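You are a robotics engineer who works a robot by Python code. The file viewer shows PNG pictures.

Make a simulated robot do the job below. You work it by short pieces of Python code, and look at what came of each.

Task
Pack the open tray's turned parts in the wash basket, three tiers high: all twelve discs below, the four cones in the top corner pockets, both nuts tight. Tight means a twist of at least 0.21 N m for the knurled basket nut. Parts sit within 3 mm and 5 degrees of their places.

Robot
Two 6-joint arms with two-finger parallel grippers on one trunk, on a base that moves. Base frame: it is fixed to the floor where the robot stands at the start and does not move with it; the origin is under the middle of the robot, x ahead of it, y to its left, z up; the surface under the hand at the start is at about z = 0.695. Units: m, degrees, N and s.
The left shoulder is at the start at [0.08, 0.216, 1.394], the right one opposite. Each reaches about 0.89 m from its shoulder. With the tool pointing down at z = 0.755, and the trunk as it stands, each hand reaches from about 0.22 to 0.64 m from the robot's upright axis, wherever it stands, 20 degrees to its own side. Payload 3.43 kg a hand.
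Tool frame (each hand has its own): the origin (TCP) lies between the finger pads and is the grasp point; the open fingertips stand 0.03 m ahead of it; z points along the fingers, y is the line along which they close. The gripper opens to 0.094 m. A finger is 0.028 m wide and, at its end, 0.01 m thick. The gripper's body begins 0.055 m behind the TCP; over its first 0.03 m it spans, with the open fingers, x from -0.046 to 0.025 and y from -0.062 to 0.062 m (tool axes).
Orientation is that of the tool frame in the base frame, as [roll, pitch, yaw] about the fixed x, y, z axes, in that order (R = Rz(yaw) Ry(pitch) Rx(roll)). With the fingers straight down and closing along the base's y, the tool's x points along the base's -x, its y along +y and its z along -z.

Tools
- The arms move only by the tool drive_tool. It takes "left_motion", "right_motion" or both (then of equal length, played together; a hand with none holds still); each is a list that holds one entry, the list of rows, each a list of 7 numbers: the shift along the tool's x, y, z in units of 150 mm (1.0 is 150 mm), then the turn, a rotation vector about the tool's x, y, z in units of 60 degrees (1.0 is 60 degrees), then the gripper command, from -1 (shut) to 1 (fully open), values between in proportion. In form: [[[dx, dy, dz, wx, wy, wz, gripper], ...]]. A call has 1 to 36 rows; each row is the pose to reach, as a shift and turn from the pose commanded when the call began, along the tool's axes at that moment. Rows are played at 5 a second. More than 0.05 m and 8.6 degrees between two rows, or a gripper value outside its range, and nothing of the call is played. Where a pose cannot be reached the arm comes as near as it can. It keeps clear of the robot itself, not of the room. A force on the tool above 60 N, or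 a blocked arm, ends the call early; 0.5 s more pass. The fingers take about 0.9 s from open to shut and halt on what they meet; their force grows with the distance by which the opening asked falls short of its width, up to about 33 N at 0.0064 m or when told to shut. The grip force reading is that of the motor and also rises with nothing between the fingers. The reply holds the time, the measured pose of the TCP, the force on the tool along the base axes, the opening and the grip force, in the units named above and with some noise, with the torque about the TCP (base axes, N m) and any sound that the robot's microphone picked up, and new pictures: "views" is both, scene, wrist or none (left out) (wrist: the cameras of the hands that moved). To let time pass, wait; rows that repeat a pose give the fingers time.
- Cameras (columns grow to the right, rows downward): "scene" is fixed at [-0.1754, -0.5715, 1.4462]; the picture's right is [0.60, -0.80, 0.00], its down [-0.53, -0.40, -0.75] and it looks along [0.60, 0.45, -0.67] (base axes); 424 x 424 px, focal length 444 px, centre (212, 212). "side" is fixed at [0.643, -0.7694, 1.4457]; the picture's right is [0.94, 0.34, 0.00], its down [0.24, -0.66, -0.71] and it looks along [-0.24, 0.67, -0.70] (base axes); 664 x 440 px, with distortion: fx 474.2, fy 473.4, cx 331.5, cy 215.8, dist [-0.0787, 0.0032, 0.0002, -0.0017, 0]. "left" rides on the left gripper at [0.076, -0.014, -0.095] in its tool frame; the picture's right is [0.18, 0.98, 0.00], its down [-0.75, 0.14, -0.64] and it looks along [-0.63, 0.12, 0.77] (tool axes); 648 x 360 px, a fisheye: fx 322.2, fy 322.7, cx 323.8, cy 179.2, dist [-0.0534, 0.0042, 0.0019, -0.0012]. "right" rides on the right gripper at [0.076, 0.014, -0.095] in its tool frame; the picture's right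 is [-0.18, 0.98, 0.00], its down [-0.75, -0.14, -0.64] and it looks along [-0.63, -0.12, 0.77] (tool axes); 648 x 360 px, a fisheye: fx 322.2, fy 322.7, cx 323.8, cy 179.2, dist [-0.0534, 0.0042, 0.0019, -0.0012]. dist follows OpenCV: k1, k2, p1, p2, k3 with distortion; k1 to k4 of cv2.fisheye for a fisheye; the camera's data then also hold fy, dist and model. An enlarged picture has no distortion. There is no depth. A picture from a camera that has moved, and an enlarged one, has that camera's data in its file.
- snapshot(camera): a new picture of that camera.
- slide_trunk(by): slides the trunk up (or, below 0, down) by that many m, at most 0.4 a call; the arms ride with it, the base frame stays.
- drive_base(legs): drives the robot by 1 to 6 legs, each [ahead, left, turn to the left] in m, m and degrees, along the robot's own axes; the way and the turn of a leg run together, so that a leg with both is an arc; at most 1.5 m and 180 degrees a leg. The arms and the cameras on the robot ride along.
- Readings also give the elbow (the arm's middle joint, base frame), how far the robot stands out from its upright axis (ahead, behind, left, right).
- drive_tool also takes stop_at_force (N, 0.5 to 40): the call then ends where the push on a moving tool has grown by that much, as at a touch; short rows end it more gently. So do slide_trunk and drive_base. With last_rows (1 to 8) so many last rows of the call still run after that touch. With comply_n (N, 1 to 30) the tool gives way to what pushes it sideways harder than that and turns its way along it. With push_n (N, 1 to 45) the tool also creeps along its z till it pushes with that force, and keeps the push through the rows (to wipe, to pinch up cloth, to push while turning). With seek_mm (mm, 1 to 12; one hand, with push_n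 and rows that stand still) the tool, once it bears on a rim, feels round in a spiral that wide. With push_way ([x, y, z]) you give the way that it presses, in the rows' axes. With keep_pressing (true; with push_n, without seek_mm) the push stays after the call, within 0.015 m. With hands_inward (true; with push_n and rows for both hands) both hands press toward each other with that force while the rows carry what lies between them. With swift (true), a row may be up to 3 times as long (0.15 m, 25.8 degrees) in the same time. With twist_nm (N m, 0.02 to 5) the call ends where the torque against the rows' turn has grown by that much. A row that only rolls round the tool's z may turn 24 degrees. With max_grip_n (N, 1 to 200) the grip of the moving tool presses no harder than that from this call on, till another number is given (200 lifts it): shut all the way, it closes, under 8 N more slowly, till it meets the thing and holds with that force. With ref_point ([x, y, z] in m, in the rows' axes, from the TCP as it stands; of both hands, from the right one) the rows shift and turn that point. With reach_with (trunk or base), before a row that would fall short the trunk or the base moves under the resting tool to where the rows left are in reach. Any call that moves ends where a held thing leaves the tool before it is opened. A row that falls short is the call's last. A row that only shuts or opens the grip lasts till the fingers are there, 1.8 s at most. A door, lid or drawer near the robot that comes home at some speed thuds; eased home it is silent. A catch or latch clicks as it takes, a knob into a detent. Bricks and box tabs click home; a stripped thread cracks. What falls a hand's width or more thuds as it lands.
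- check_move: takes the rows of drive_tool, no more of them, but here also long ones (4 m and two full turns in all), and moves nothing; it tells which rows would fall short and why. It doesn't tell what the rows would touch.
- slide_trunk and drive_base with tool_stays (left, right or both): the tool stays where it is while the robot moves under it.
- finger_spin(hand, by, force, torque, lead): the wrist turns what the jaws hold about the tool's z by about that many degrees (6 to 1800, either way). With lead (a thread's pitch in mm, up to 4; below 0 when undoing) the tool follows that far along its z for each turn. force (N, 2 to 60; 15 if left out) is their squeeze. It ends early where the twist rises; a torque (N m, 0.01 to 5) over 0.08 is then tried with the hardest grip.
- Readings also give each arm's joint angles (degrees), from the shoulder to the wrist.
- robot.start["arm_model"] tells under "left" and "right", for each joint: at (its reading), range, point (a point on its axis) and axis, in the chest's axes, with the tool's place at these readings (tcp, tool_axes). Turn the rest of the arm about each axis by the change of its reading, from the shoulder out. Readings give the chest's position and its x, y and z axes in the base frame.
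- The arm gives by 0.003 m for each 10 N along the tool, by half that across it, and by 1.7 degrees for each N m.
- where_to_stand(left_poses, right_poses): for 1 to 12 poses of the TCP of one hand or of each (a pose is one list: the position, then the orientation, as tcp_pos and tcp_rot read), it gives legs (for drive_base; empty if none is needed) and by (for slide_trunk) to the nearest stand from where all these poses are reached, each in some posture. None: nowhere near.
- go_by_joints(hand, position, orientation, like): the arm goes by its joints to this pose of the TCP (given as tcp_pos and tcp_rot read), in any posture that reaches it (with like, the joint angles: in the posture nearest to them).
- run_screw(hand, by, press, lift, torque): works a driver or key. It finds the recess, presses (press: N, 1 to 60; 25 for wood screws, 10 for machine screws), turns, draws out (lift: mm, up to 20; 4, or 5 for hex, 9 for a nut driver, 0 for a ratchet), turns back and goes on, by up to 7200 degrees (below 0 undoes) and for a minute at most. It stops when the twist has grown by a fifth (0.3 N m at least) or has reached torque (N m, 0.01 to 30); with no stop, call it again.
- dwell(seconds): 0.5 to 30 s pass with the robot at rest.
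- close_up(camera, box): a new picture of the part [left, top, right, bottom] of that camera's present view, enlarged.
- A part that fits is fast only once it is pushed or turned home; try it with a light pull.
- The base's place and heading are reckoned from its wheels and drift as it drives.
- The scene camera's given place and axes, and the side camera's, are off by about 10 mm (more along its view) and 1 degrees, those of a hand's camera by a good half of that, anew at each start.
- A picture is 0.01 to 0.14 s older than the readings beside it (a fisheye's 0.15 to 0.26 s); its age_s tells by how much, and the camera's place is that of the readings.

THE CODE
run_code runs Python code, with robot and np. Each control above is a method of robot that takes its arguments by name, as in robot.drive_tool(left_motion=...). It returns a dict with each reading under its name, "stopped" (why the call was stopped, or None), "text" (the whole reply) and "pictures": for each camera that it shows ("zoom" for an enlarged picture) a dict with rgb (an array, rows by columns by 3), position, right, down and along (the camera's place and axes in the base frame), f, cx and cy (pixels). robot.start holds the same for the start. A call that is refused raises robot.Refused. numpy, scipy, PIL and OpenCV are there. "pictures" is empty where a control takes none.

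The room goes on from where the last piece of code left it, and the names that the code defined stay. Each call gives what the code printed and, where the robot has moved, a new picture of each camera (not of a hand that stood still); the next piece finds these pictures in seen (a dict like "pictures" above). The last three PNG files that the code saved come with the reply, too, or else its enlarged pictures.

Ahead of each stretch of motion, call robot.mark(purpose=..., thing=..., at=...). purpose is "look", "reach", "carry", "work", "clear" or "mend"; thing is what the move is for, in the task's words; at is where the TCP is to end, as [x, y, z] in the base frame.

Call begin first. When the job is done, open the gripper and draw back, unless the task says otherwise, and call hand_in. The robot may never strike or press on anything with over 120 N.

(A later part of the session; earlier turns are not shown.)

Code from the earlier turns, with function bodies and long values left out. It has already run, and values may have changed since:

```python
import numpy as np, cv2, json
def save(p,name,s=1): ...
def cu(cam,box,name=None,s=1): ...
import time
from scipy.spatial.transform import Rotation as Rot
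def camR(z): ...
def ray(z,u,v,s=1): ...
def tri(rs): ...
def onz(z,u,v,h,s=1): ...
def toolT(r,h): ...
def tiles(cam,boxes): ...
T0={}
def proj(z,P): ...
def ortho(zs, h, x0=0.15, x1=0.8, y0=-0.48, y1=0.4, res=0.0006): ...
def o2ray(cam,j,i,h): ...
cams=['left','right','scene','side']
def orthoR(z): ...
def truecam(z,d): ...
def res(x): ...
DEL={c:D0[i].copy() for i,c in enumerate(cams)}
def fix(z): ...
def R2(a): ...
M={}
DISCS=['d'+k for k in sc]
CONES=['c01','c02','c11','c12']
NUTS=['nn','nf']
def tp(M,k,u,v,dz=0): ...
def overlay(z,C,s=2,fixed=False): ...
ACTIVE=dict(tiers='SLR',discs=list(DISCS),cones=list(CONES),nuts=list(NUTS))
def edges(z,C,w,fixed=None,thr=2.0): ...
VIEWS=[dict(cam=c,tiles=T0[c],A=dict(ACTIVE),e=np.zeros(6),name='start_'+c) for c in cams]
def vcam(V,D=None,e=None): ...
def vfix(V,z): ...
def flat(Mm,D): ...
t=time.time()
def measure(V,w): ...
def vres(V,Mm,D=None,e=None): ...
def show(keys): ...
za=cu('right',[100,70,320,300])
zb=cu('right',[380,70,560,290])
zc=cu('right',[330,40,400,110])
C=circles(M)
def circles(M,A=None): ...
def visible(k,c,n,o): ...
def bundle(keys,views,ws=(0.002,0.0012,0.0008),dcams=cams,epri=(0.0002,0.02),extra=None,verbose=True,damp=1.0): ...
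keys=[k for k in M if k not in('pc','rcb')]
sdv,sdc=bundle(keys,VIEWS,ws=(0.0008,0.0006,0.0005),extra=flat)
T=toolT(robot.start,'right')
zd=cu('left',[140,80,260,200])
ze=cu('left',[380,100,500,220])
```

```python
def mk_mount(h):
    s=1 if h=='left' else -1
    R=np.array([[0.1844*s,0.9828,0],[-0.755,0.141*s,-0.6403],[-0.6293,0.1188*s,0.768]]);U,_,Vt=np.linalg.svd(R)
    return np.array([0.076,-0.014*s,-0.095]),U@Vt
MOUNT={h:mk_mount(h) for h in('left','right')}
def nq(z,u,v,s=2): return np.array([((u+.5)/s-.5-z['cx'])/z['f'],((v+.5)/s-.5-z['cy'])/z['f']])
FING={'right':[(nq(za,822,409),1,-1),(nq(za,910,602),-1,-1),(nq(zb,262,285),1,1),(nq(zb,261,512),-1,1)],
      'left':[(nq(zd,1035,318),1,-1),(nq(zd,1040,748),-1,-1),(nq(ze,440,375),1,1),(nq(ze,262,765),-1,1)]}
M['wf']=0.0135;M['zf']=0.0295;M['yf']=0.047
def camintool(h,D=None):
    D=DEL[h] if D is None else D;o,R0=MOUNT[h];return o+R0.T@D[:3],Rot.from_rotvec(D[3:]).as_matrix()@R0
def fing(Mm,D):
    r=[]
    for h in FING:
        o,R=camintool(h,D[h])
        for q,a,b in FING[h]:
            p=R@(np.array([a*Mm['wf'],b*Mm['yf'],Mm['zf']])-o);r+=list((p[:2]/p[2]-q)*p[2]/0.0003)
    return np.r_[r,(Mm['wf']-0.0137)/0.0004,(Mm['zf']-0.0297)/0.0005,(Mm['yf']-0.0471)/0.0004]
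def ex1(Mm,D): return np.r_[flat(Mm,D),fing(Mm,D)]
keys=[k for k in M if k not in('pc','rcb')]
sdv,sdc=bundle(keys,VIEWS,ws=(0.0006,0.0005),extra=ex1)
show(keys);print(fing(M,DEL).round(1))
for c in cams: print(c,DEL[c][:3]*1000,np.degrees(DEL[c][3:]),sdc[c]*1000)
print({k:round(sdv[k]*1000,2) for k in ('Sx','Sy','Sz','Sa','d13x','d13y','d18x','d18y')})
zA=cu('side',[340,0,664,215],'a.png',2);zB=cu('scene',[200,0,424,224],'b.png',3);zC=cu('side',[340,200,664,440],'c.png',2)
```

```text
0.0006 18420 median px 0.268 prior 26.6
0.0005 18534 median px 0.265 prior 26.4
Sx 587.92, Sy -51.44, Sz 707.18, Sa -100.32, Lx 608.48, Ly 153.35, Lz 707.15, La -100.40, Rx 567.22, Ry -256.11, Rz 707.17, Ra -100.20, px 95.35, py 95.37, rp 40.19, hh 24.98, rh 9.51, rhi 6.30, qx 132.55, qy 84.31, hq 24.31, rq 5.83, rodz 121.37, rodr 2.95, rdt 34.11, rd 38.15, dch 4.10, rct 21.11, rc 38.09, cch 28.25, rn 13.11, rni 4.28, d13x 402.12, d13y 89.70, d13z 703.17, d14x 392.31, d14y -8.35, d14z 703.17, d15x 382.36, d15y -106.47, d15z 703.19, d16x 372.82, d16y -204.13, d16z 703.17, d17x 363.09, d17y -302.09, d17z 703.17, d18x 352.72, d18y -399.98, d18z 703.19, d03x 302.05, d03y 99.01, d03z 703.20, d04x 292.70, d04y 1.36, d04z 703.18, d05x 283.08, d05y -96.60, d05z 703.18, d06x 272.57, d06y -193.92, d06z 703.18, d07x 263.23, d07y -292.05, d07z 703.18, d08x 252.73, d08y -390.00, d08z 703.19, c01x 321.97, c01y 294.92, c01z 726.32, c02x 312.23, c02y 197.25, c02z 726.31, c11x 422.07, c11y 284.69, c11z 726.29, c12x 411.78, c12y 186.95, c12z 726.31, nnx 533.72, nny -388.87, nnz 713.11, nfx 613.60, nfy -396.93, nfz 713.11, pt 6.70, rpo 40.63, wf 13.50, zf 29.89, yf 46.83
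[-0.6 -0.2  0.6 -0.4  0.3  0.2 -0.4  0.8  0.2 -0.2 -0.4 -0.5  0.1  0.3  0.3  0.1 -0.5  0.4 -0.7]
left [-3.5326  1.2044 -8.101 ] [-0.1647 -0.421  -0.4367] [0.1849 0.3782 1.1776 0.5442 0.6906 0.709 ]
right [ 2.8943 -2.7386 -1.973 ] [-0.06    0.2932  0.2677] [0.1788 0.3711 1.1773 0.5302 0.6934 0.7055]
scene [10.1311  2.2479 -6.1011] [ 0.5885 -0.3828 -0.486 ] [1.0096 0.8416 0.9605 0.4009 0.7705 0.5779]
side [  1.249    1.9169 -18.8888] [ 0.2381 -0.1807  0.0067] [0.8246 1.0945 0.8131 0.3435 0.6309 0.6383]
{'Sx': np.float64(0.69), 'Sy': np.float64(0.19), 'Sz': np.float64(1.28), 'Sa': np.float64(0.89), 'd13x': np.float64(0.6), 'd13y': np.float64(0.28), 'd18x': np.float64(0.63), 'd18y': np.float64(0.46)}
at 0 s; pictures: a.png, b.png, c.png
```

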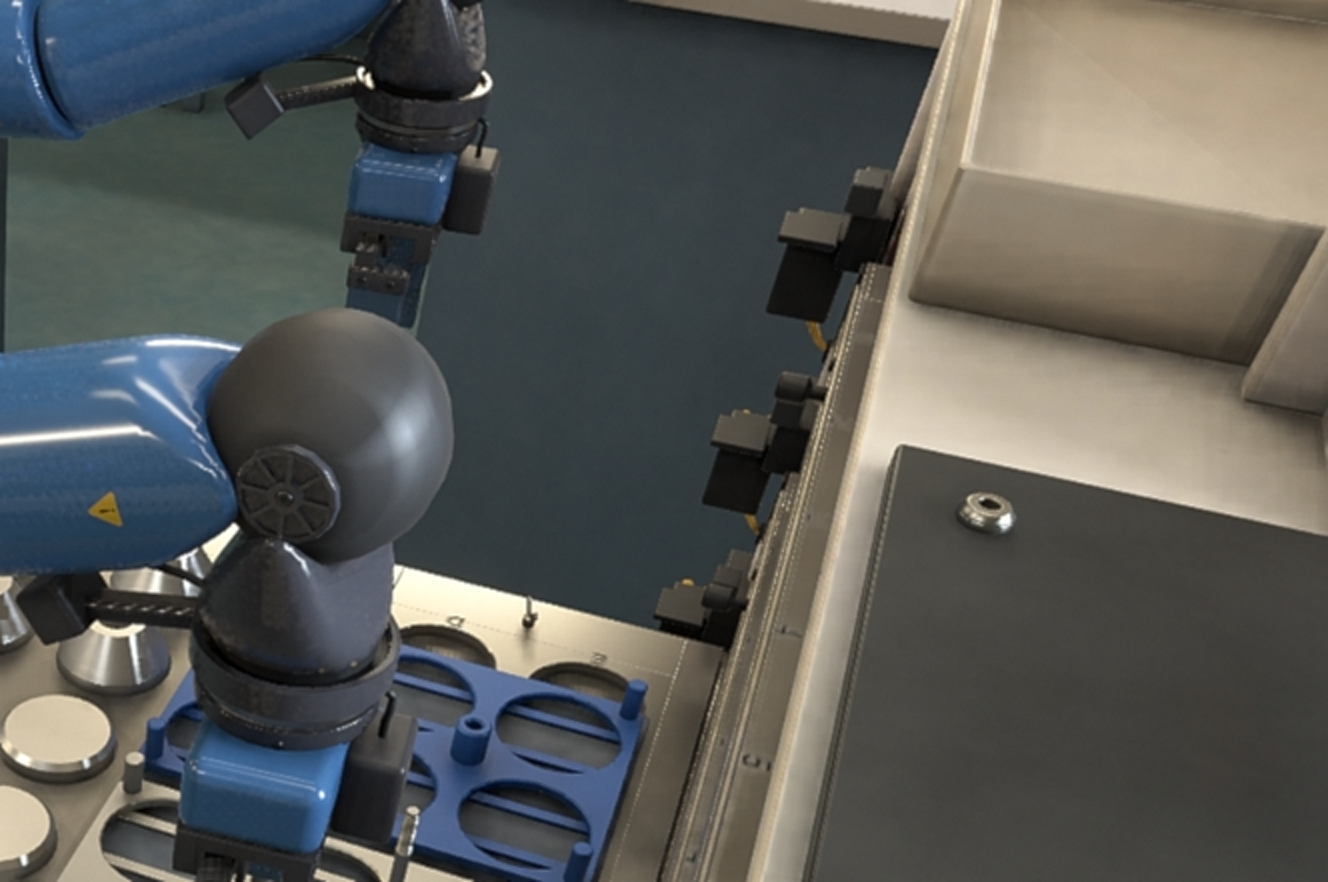

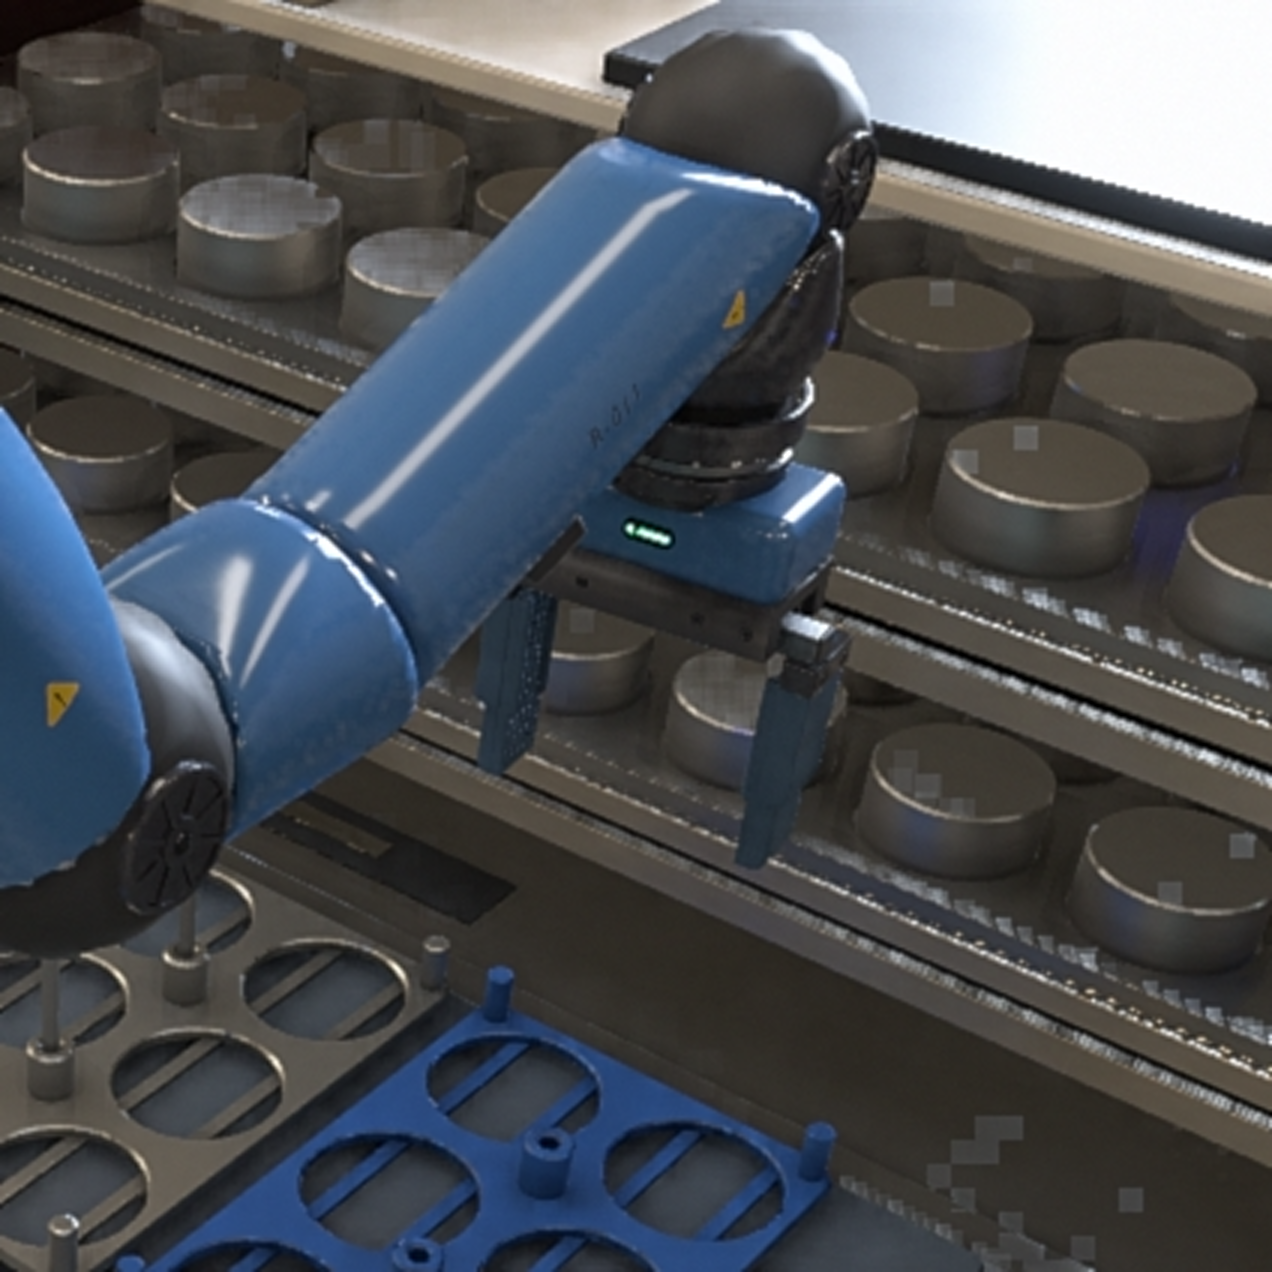

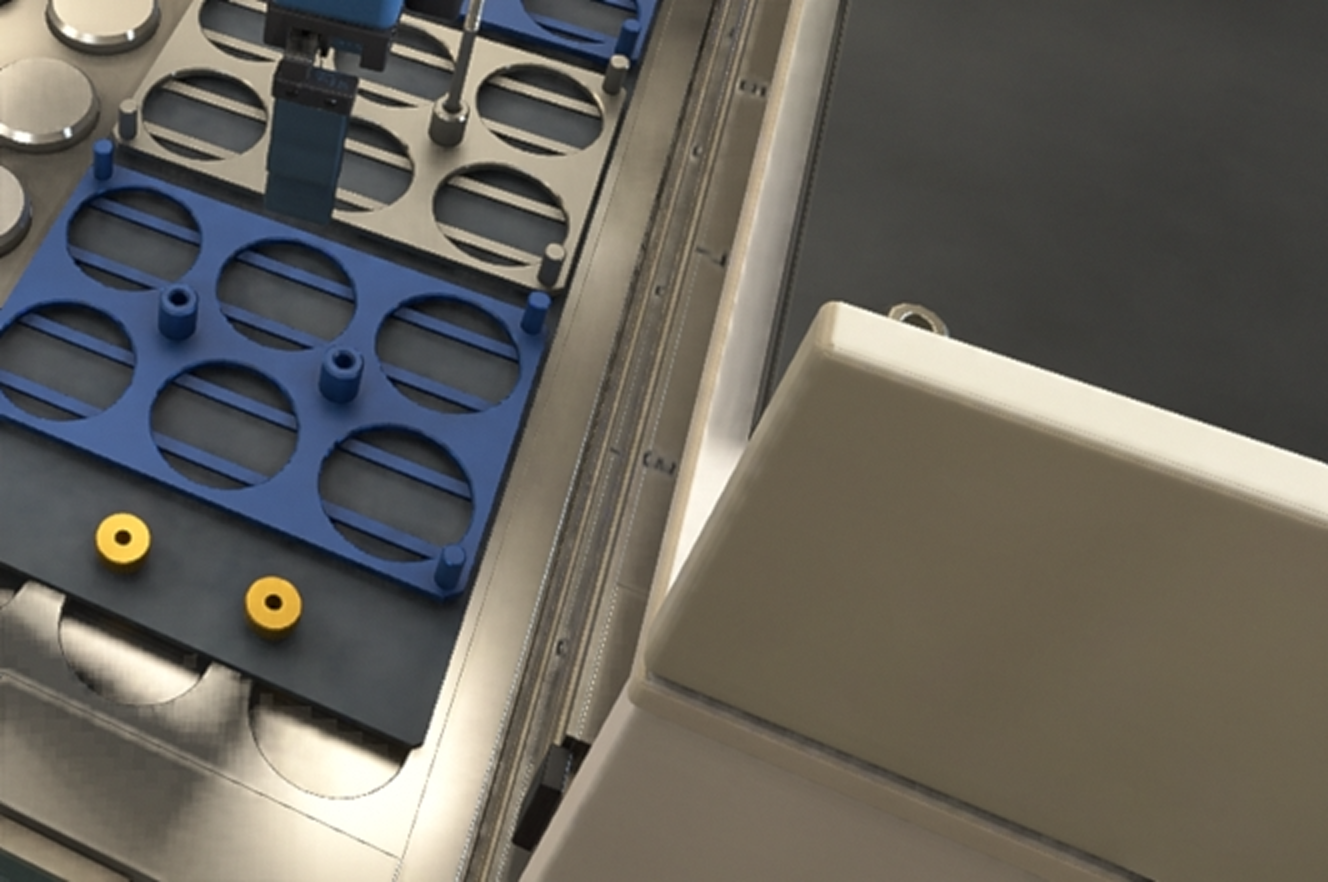

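```python
zA=cu('side',[20,0,340,340],'a.png',2);zB=cu('scene',[0,150,274,424],'b.png',3);zC=cu('scene',[0,0,424,424],'c.png',3)
for z,c in ((zA,'side'),(zB,'scene'),(zC,'scene')): z['cam']=c
for h in ('left','right'):
    try:
        r=robot.where_to_stand(**{h+'_poses':[[0.688,-0.013,0.74,180,0,180],[0.678,-0.108,0.74,180,0,180],[0.29,0,0.725,180,0,180],[0.54,-0.046,0.89,180,0,180]]});print(r['text'])
    except Exception as e: print(e)
```

```text
legs: [[0.075, 0.075, 0.0], [0.0, 0.0, -60.0]]
by: 0.0
legs: [[0.075, 0.0, 0.0], [0.0, 0.0, 30.0]]
by: 0.0
at 0 s; pictures: scene, side, a.png, b.png, c.png
```

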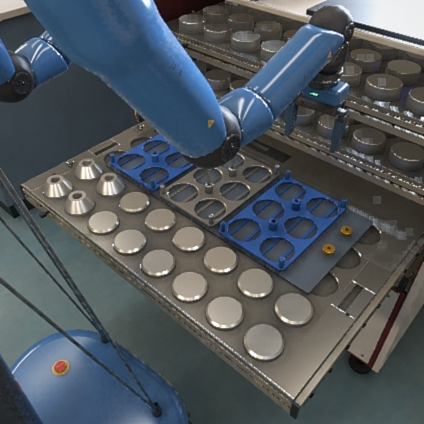

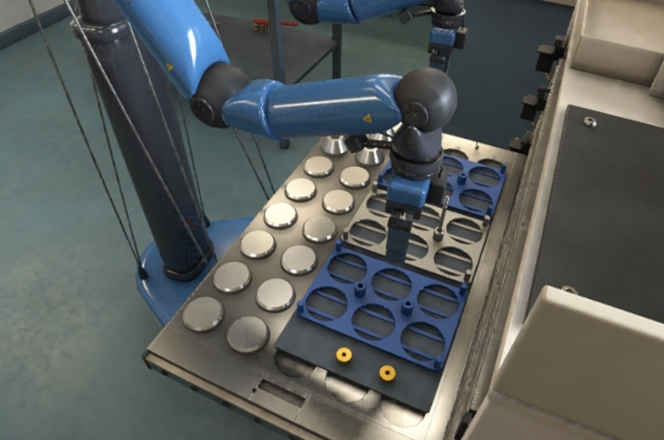

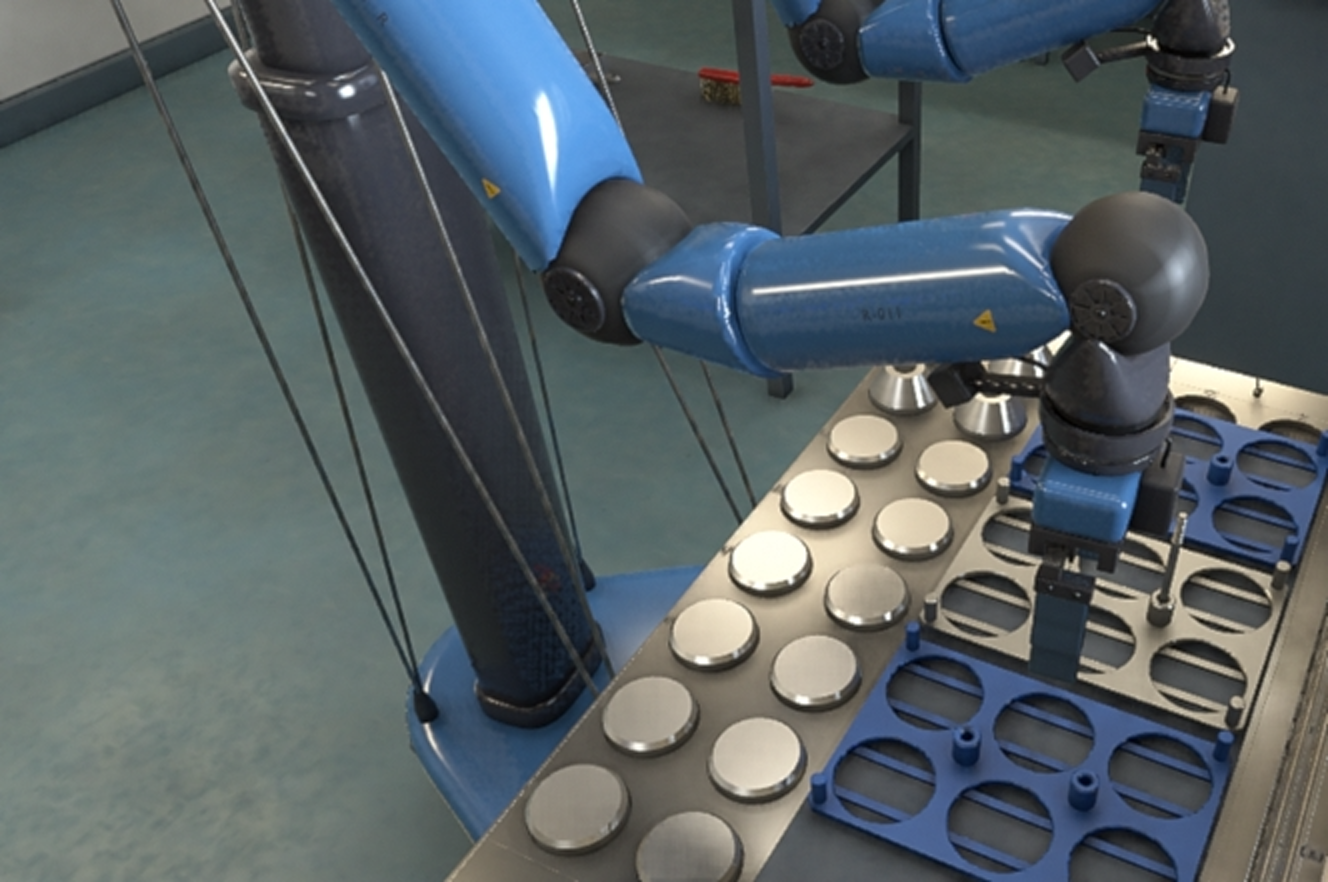

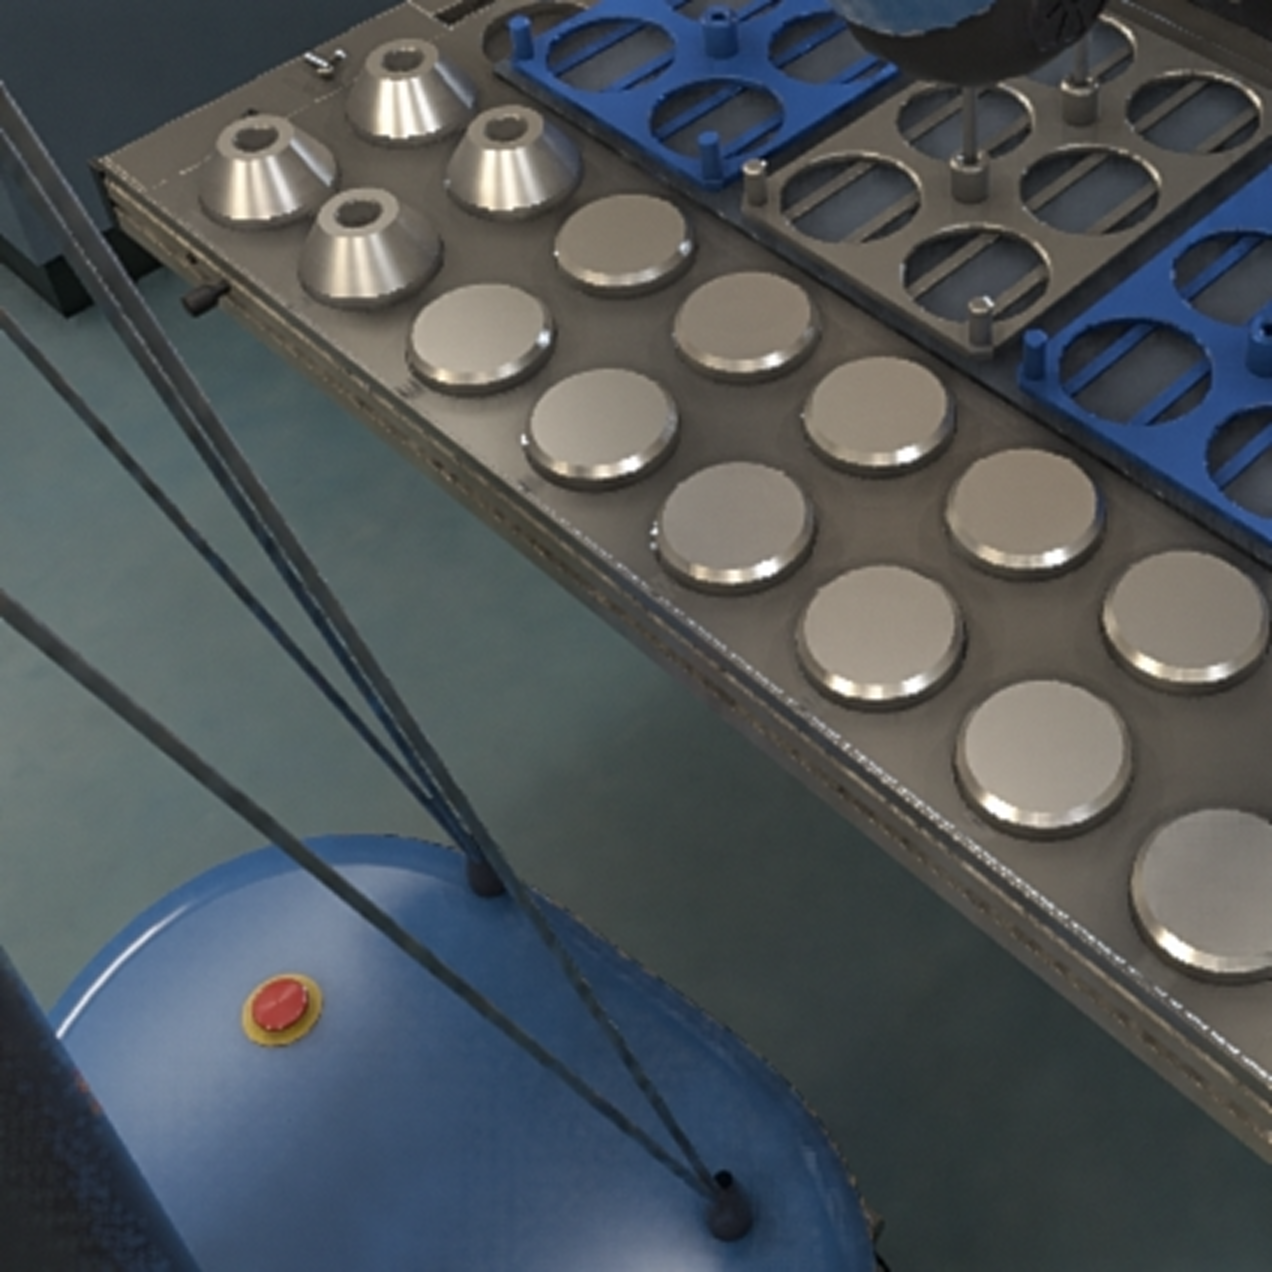

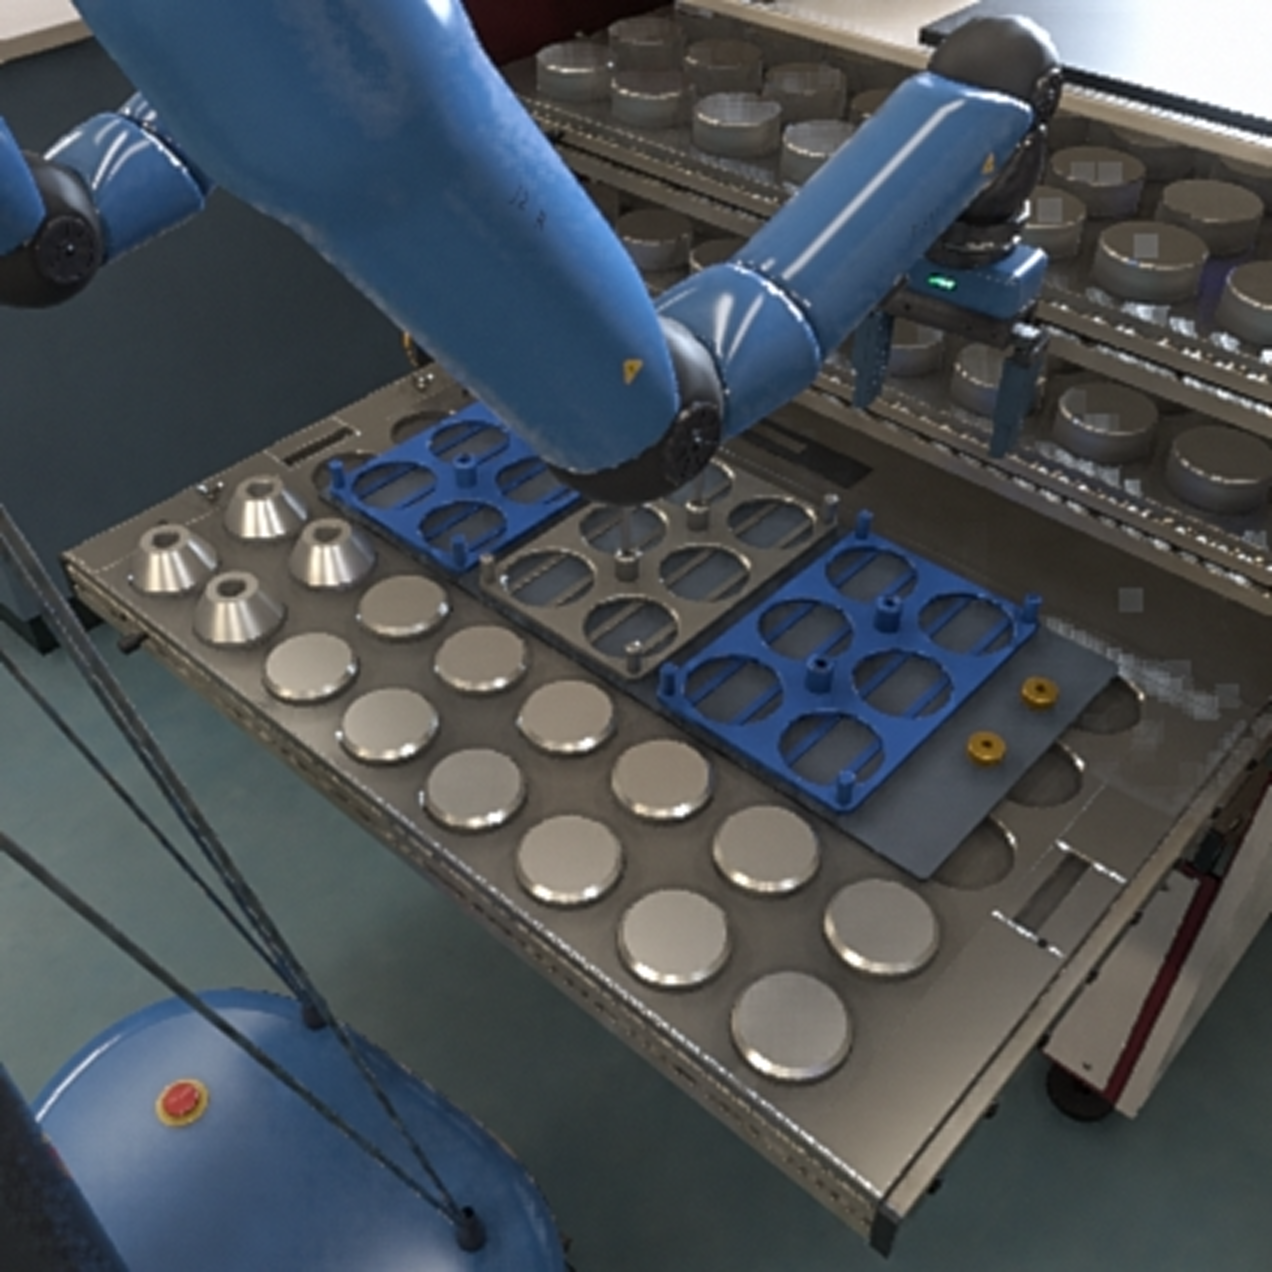

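```python
fa,fb,fc=fix(zA),fix(zB),fix(zC)
def plane(z,p,q,s):
    o,d1=ray(z,*p,s);_,d2=ray(z,*q,s);n=np.cross(d1,d2);return n,n@o
def lineat(p1,p2,zs):
    return [np.linalg.solve(np.array([p1[0],p2[0],[0,0,1]]),[p1[1],p2[1],h]) for h in zs]
A1=plane(fb,(728,1205),(0,85),3);A2=plane(fb,(720,1195),(0,600),3);B1=plane(fb,(487,870),(0,130),3);B2=plane(fb,(485,870),(0,318),3)
a1=plane(fa,(612,675),(385,75),2);a2=plane(fa,(598,690),(210,0),2);b1=plane(fa,(755,505),(578,0),2);b2=plane(fa,(740,520),(655,345),2)
for n,(p,q) in dict(A1=(A1,a1),A2=(A2,a2),B1=(B1,b1),B2=(B2,b2)).items(): print(n,lineat(p,q,[0.2,0.6,0.7,1.0]))
print('tray front',onz(fc,880,1212,0.692,3),onz(fc,63,553,0.692,3),'knob',onz(fb,190,303,0.665,3))
# cabinet face: edges seen by side & hand cameras
zz=cu('side',[420,100,600,400],'a.png',2);zz['cam']='side'
zr=cu('right',[150,100,620,300],'b.png',2);zr['cam']='right'
def uvw(P): 
    d=np.array(P)-[M['Sx'],M['Sy'],0];return np.r_[R2(-M['Sa'])@d[:2],d[2]]
def xyz(u,v,z): return np.r_[np.array([M['Sx'],M['Sy']])+R2(M['Sa'])@[u,v],z]
print([uvw(onz(fix(zz),*p,1)) for p in []])
```

```text
A1 [array([ 0.1628, -0.1678,  0.2   ]), array([ 0.1027, -0.1451,  0.6   ]), array([ 0.0877, -0.1394,  0.7   ]), array([ 0.0426, -0.1224,  1.    ])]
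A2 [array([ 0.1748, -0.16  ,  0.2   ]), array([ 0.0661, -0.1511,  0.6   ]), array([ 0.0389, -0.1489,  0.7   ]), array([-0.0427, -0.1422,  1.    ])]
B1 [array([0.2355, 0.1111, 0.2   ]), array([0.1645, 0.0921, 0.6   ]), array([0.1468, 0.0874, 0.7   ]), array([0.0936, 0.0731, 1.    ])]
B2 [array([0.2406, 0.1162, 0.2   ]), array([0.141 , 0.0799, 0.6   ]), array([0.1161, 0.0708, 0.7   ]), array([0.0414, 0.0436, 1.    ])]
tray front [ 0.1825 -0.4919  0.692 ] [0.2777 0.3962 0.692 ] knob [0.2449 0.2796 0.665 ]
[]
at 0 s; pictures: a.png, b.png
```

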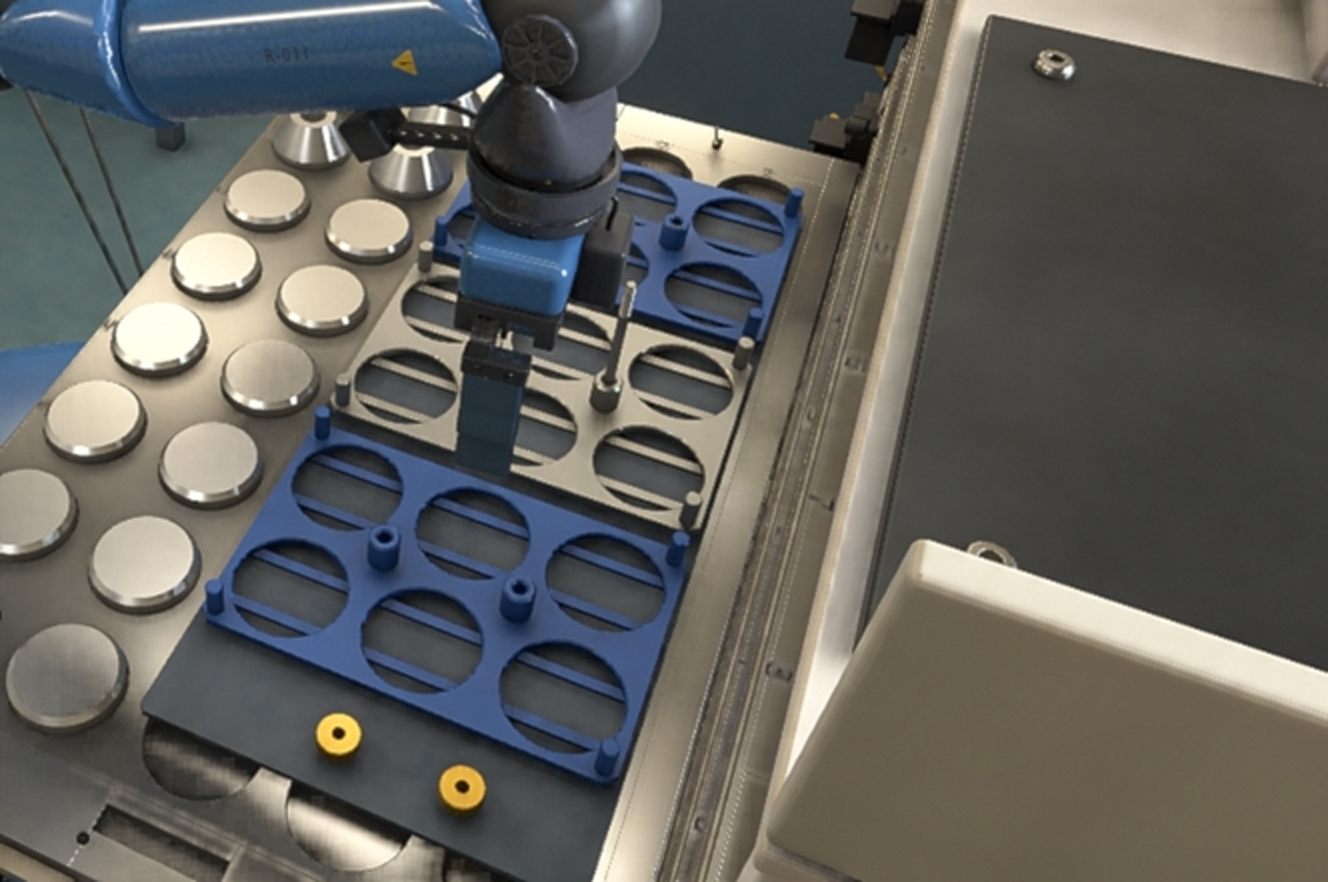

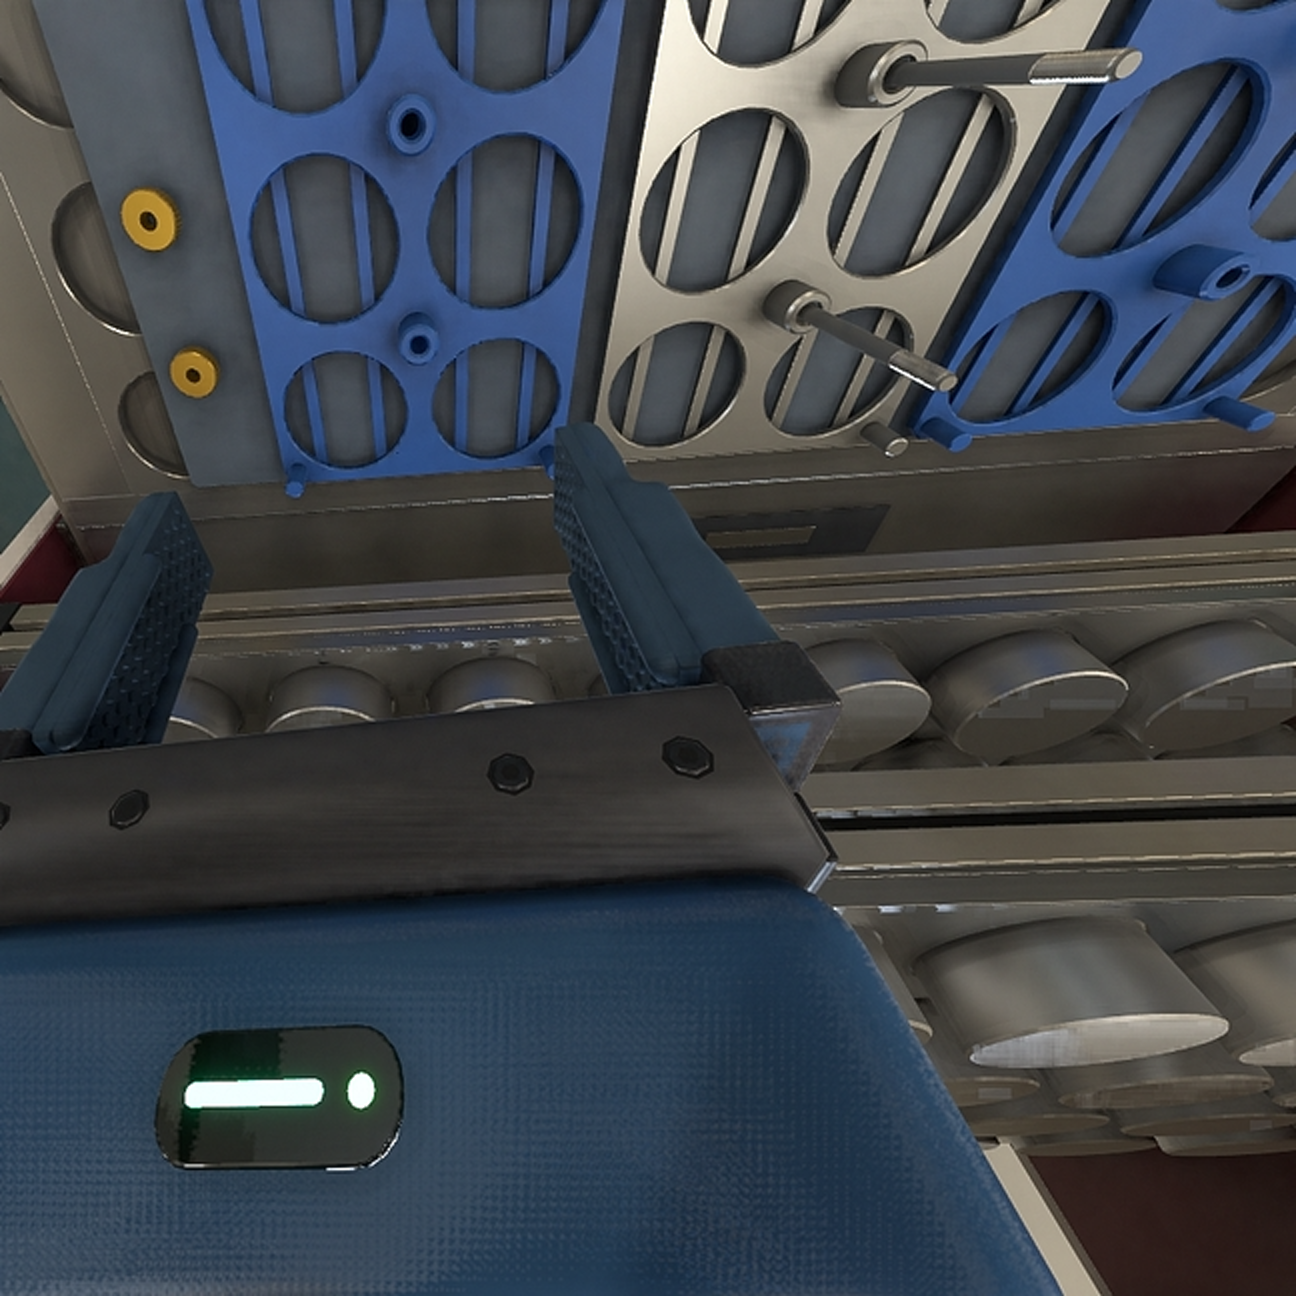

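```python
mir=lambda p:(p[0]*np.array([1,-1,1]),p[1])
print('stay1',lineat(A1,mir(B1),[0.2,0.6,0.66,0.7,1.0]));print('stay2',lineat(A2,mir(B2),[0.2,0.6,0.7,1.0]))
def tool_from_cam(z,h):
    o,R0=MOUNT[h];Rt=orthoR(z).T@R0;T=np.eye(4);T[:3,:3]=Rt;T[:3,3]=np.array(z['position'])-Rt@o;return T
TR0=tool_from_cam(T0['right'][0],'right');TL0=tool_from_cam(T0['left'][0],'left');print(TR0,TL0)
def drawbox(im,z,T,lo,hi,s,col=(255,0,0)):
    import itertools
    c=np.array(list(itertools.product(*zip(lo,hi))));uv,d=proj(z,c@T[:3,:3].T+T[:3,3]);uv=(uv+.5)*s-.5
    for i in range(8):
        for b in (1,2,4):
            if not i&b: cv2.line(im,tuple(int(x*8) for x in uv[i]),tuple(int(x*8) for x in uv[i|b]),col,1,cv2.LINE_AA,3)
BOX=[((-0.020,-0.047,-0.085),(0.025,0.047,-0.055)),((-0.046,-0.035,-0.13),(-0.024,0.035,-0.07)),((-0.014,-0.057,-0.04),(0.014,-0.047,0.03)),((-0.014,0.047,-0.04),(0.014,0.057,0.03))]
h1=cu('side',[340,120,460,265]);h1['cam']='side';h2=cu('scene',[275,50,385,160]);h2['cam']='scene';h3=cu('side',[390,0,490,90]);h3['cam']='side'
for z,T,n,s in((h1,TR0,'a.png',3),(h2,TR0,'b.png',3),(h3,TL0,'c.png',3)):
    im=cv2.resize(z['rgb'],None,fx=s,fy=s,interpolation=cv2.INTER_CUBIC);im=(255*(im/255.)**0.6).astype(np.uint8)
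    for (lo,hi),col in zip(BOX,[(255,0,0),(0,255,0),(255,255,0),(255,255,0)]): drawbox(im,fix(z),T,lo,hi,s,col)
    save(im,n)
```

```text
stay1 [array([ 0.2083, -0.0194,  0.2   ]), array([ 0.1422, -0.0166,  0.6   ]), array([ 0.1322, -0.0161,  0.66  ]), array([ 0.1256, -0.0158,  0.7   ]), array([ 0.076 , -0.0137,  1.    ])]
stay2 [array([0.1826, 0.2108, 0.2   ]), array([0.0754, 0.2902, 0.6   ]), array([0.0486, 0.31  , 0.7   ]), array([-0.0318,  0.3696,  1.    ])]
[[-1.     -0.0004  0.0016  0.5865]
 [-0.0004  1.     -0.     -0.2807]
 [-0.0016 -0.     -1.      0.9602]
 [ 0.      0.      0.      1.    ]] [[-1.     -0.0005  0.0017  0.5475]
 [-0.0005  1.      0.0009  0.2117]
 [-0.0017  0.0009 -1.      0.961 ]
 [ 0.      0.      0.      1.    ]]
at 0 s; pictures: a.png, b.png, c.png
```

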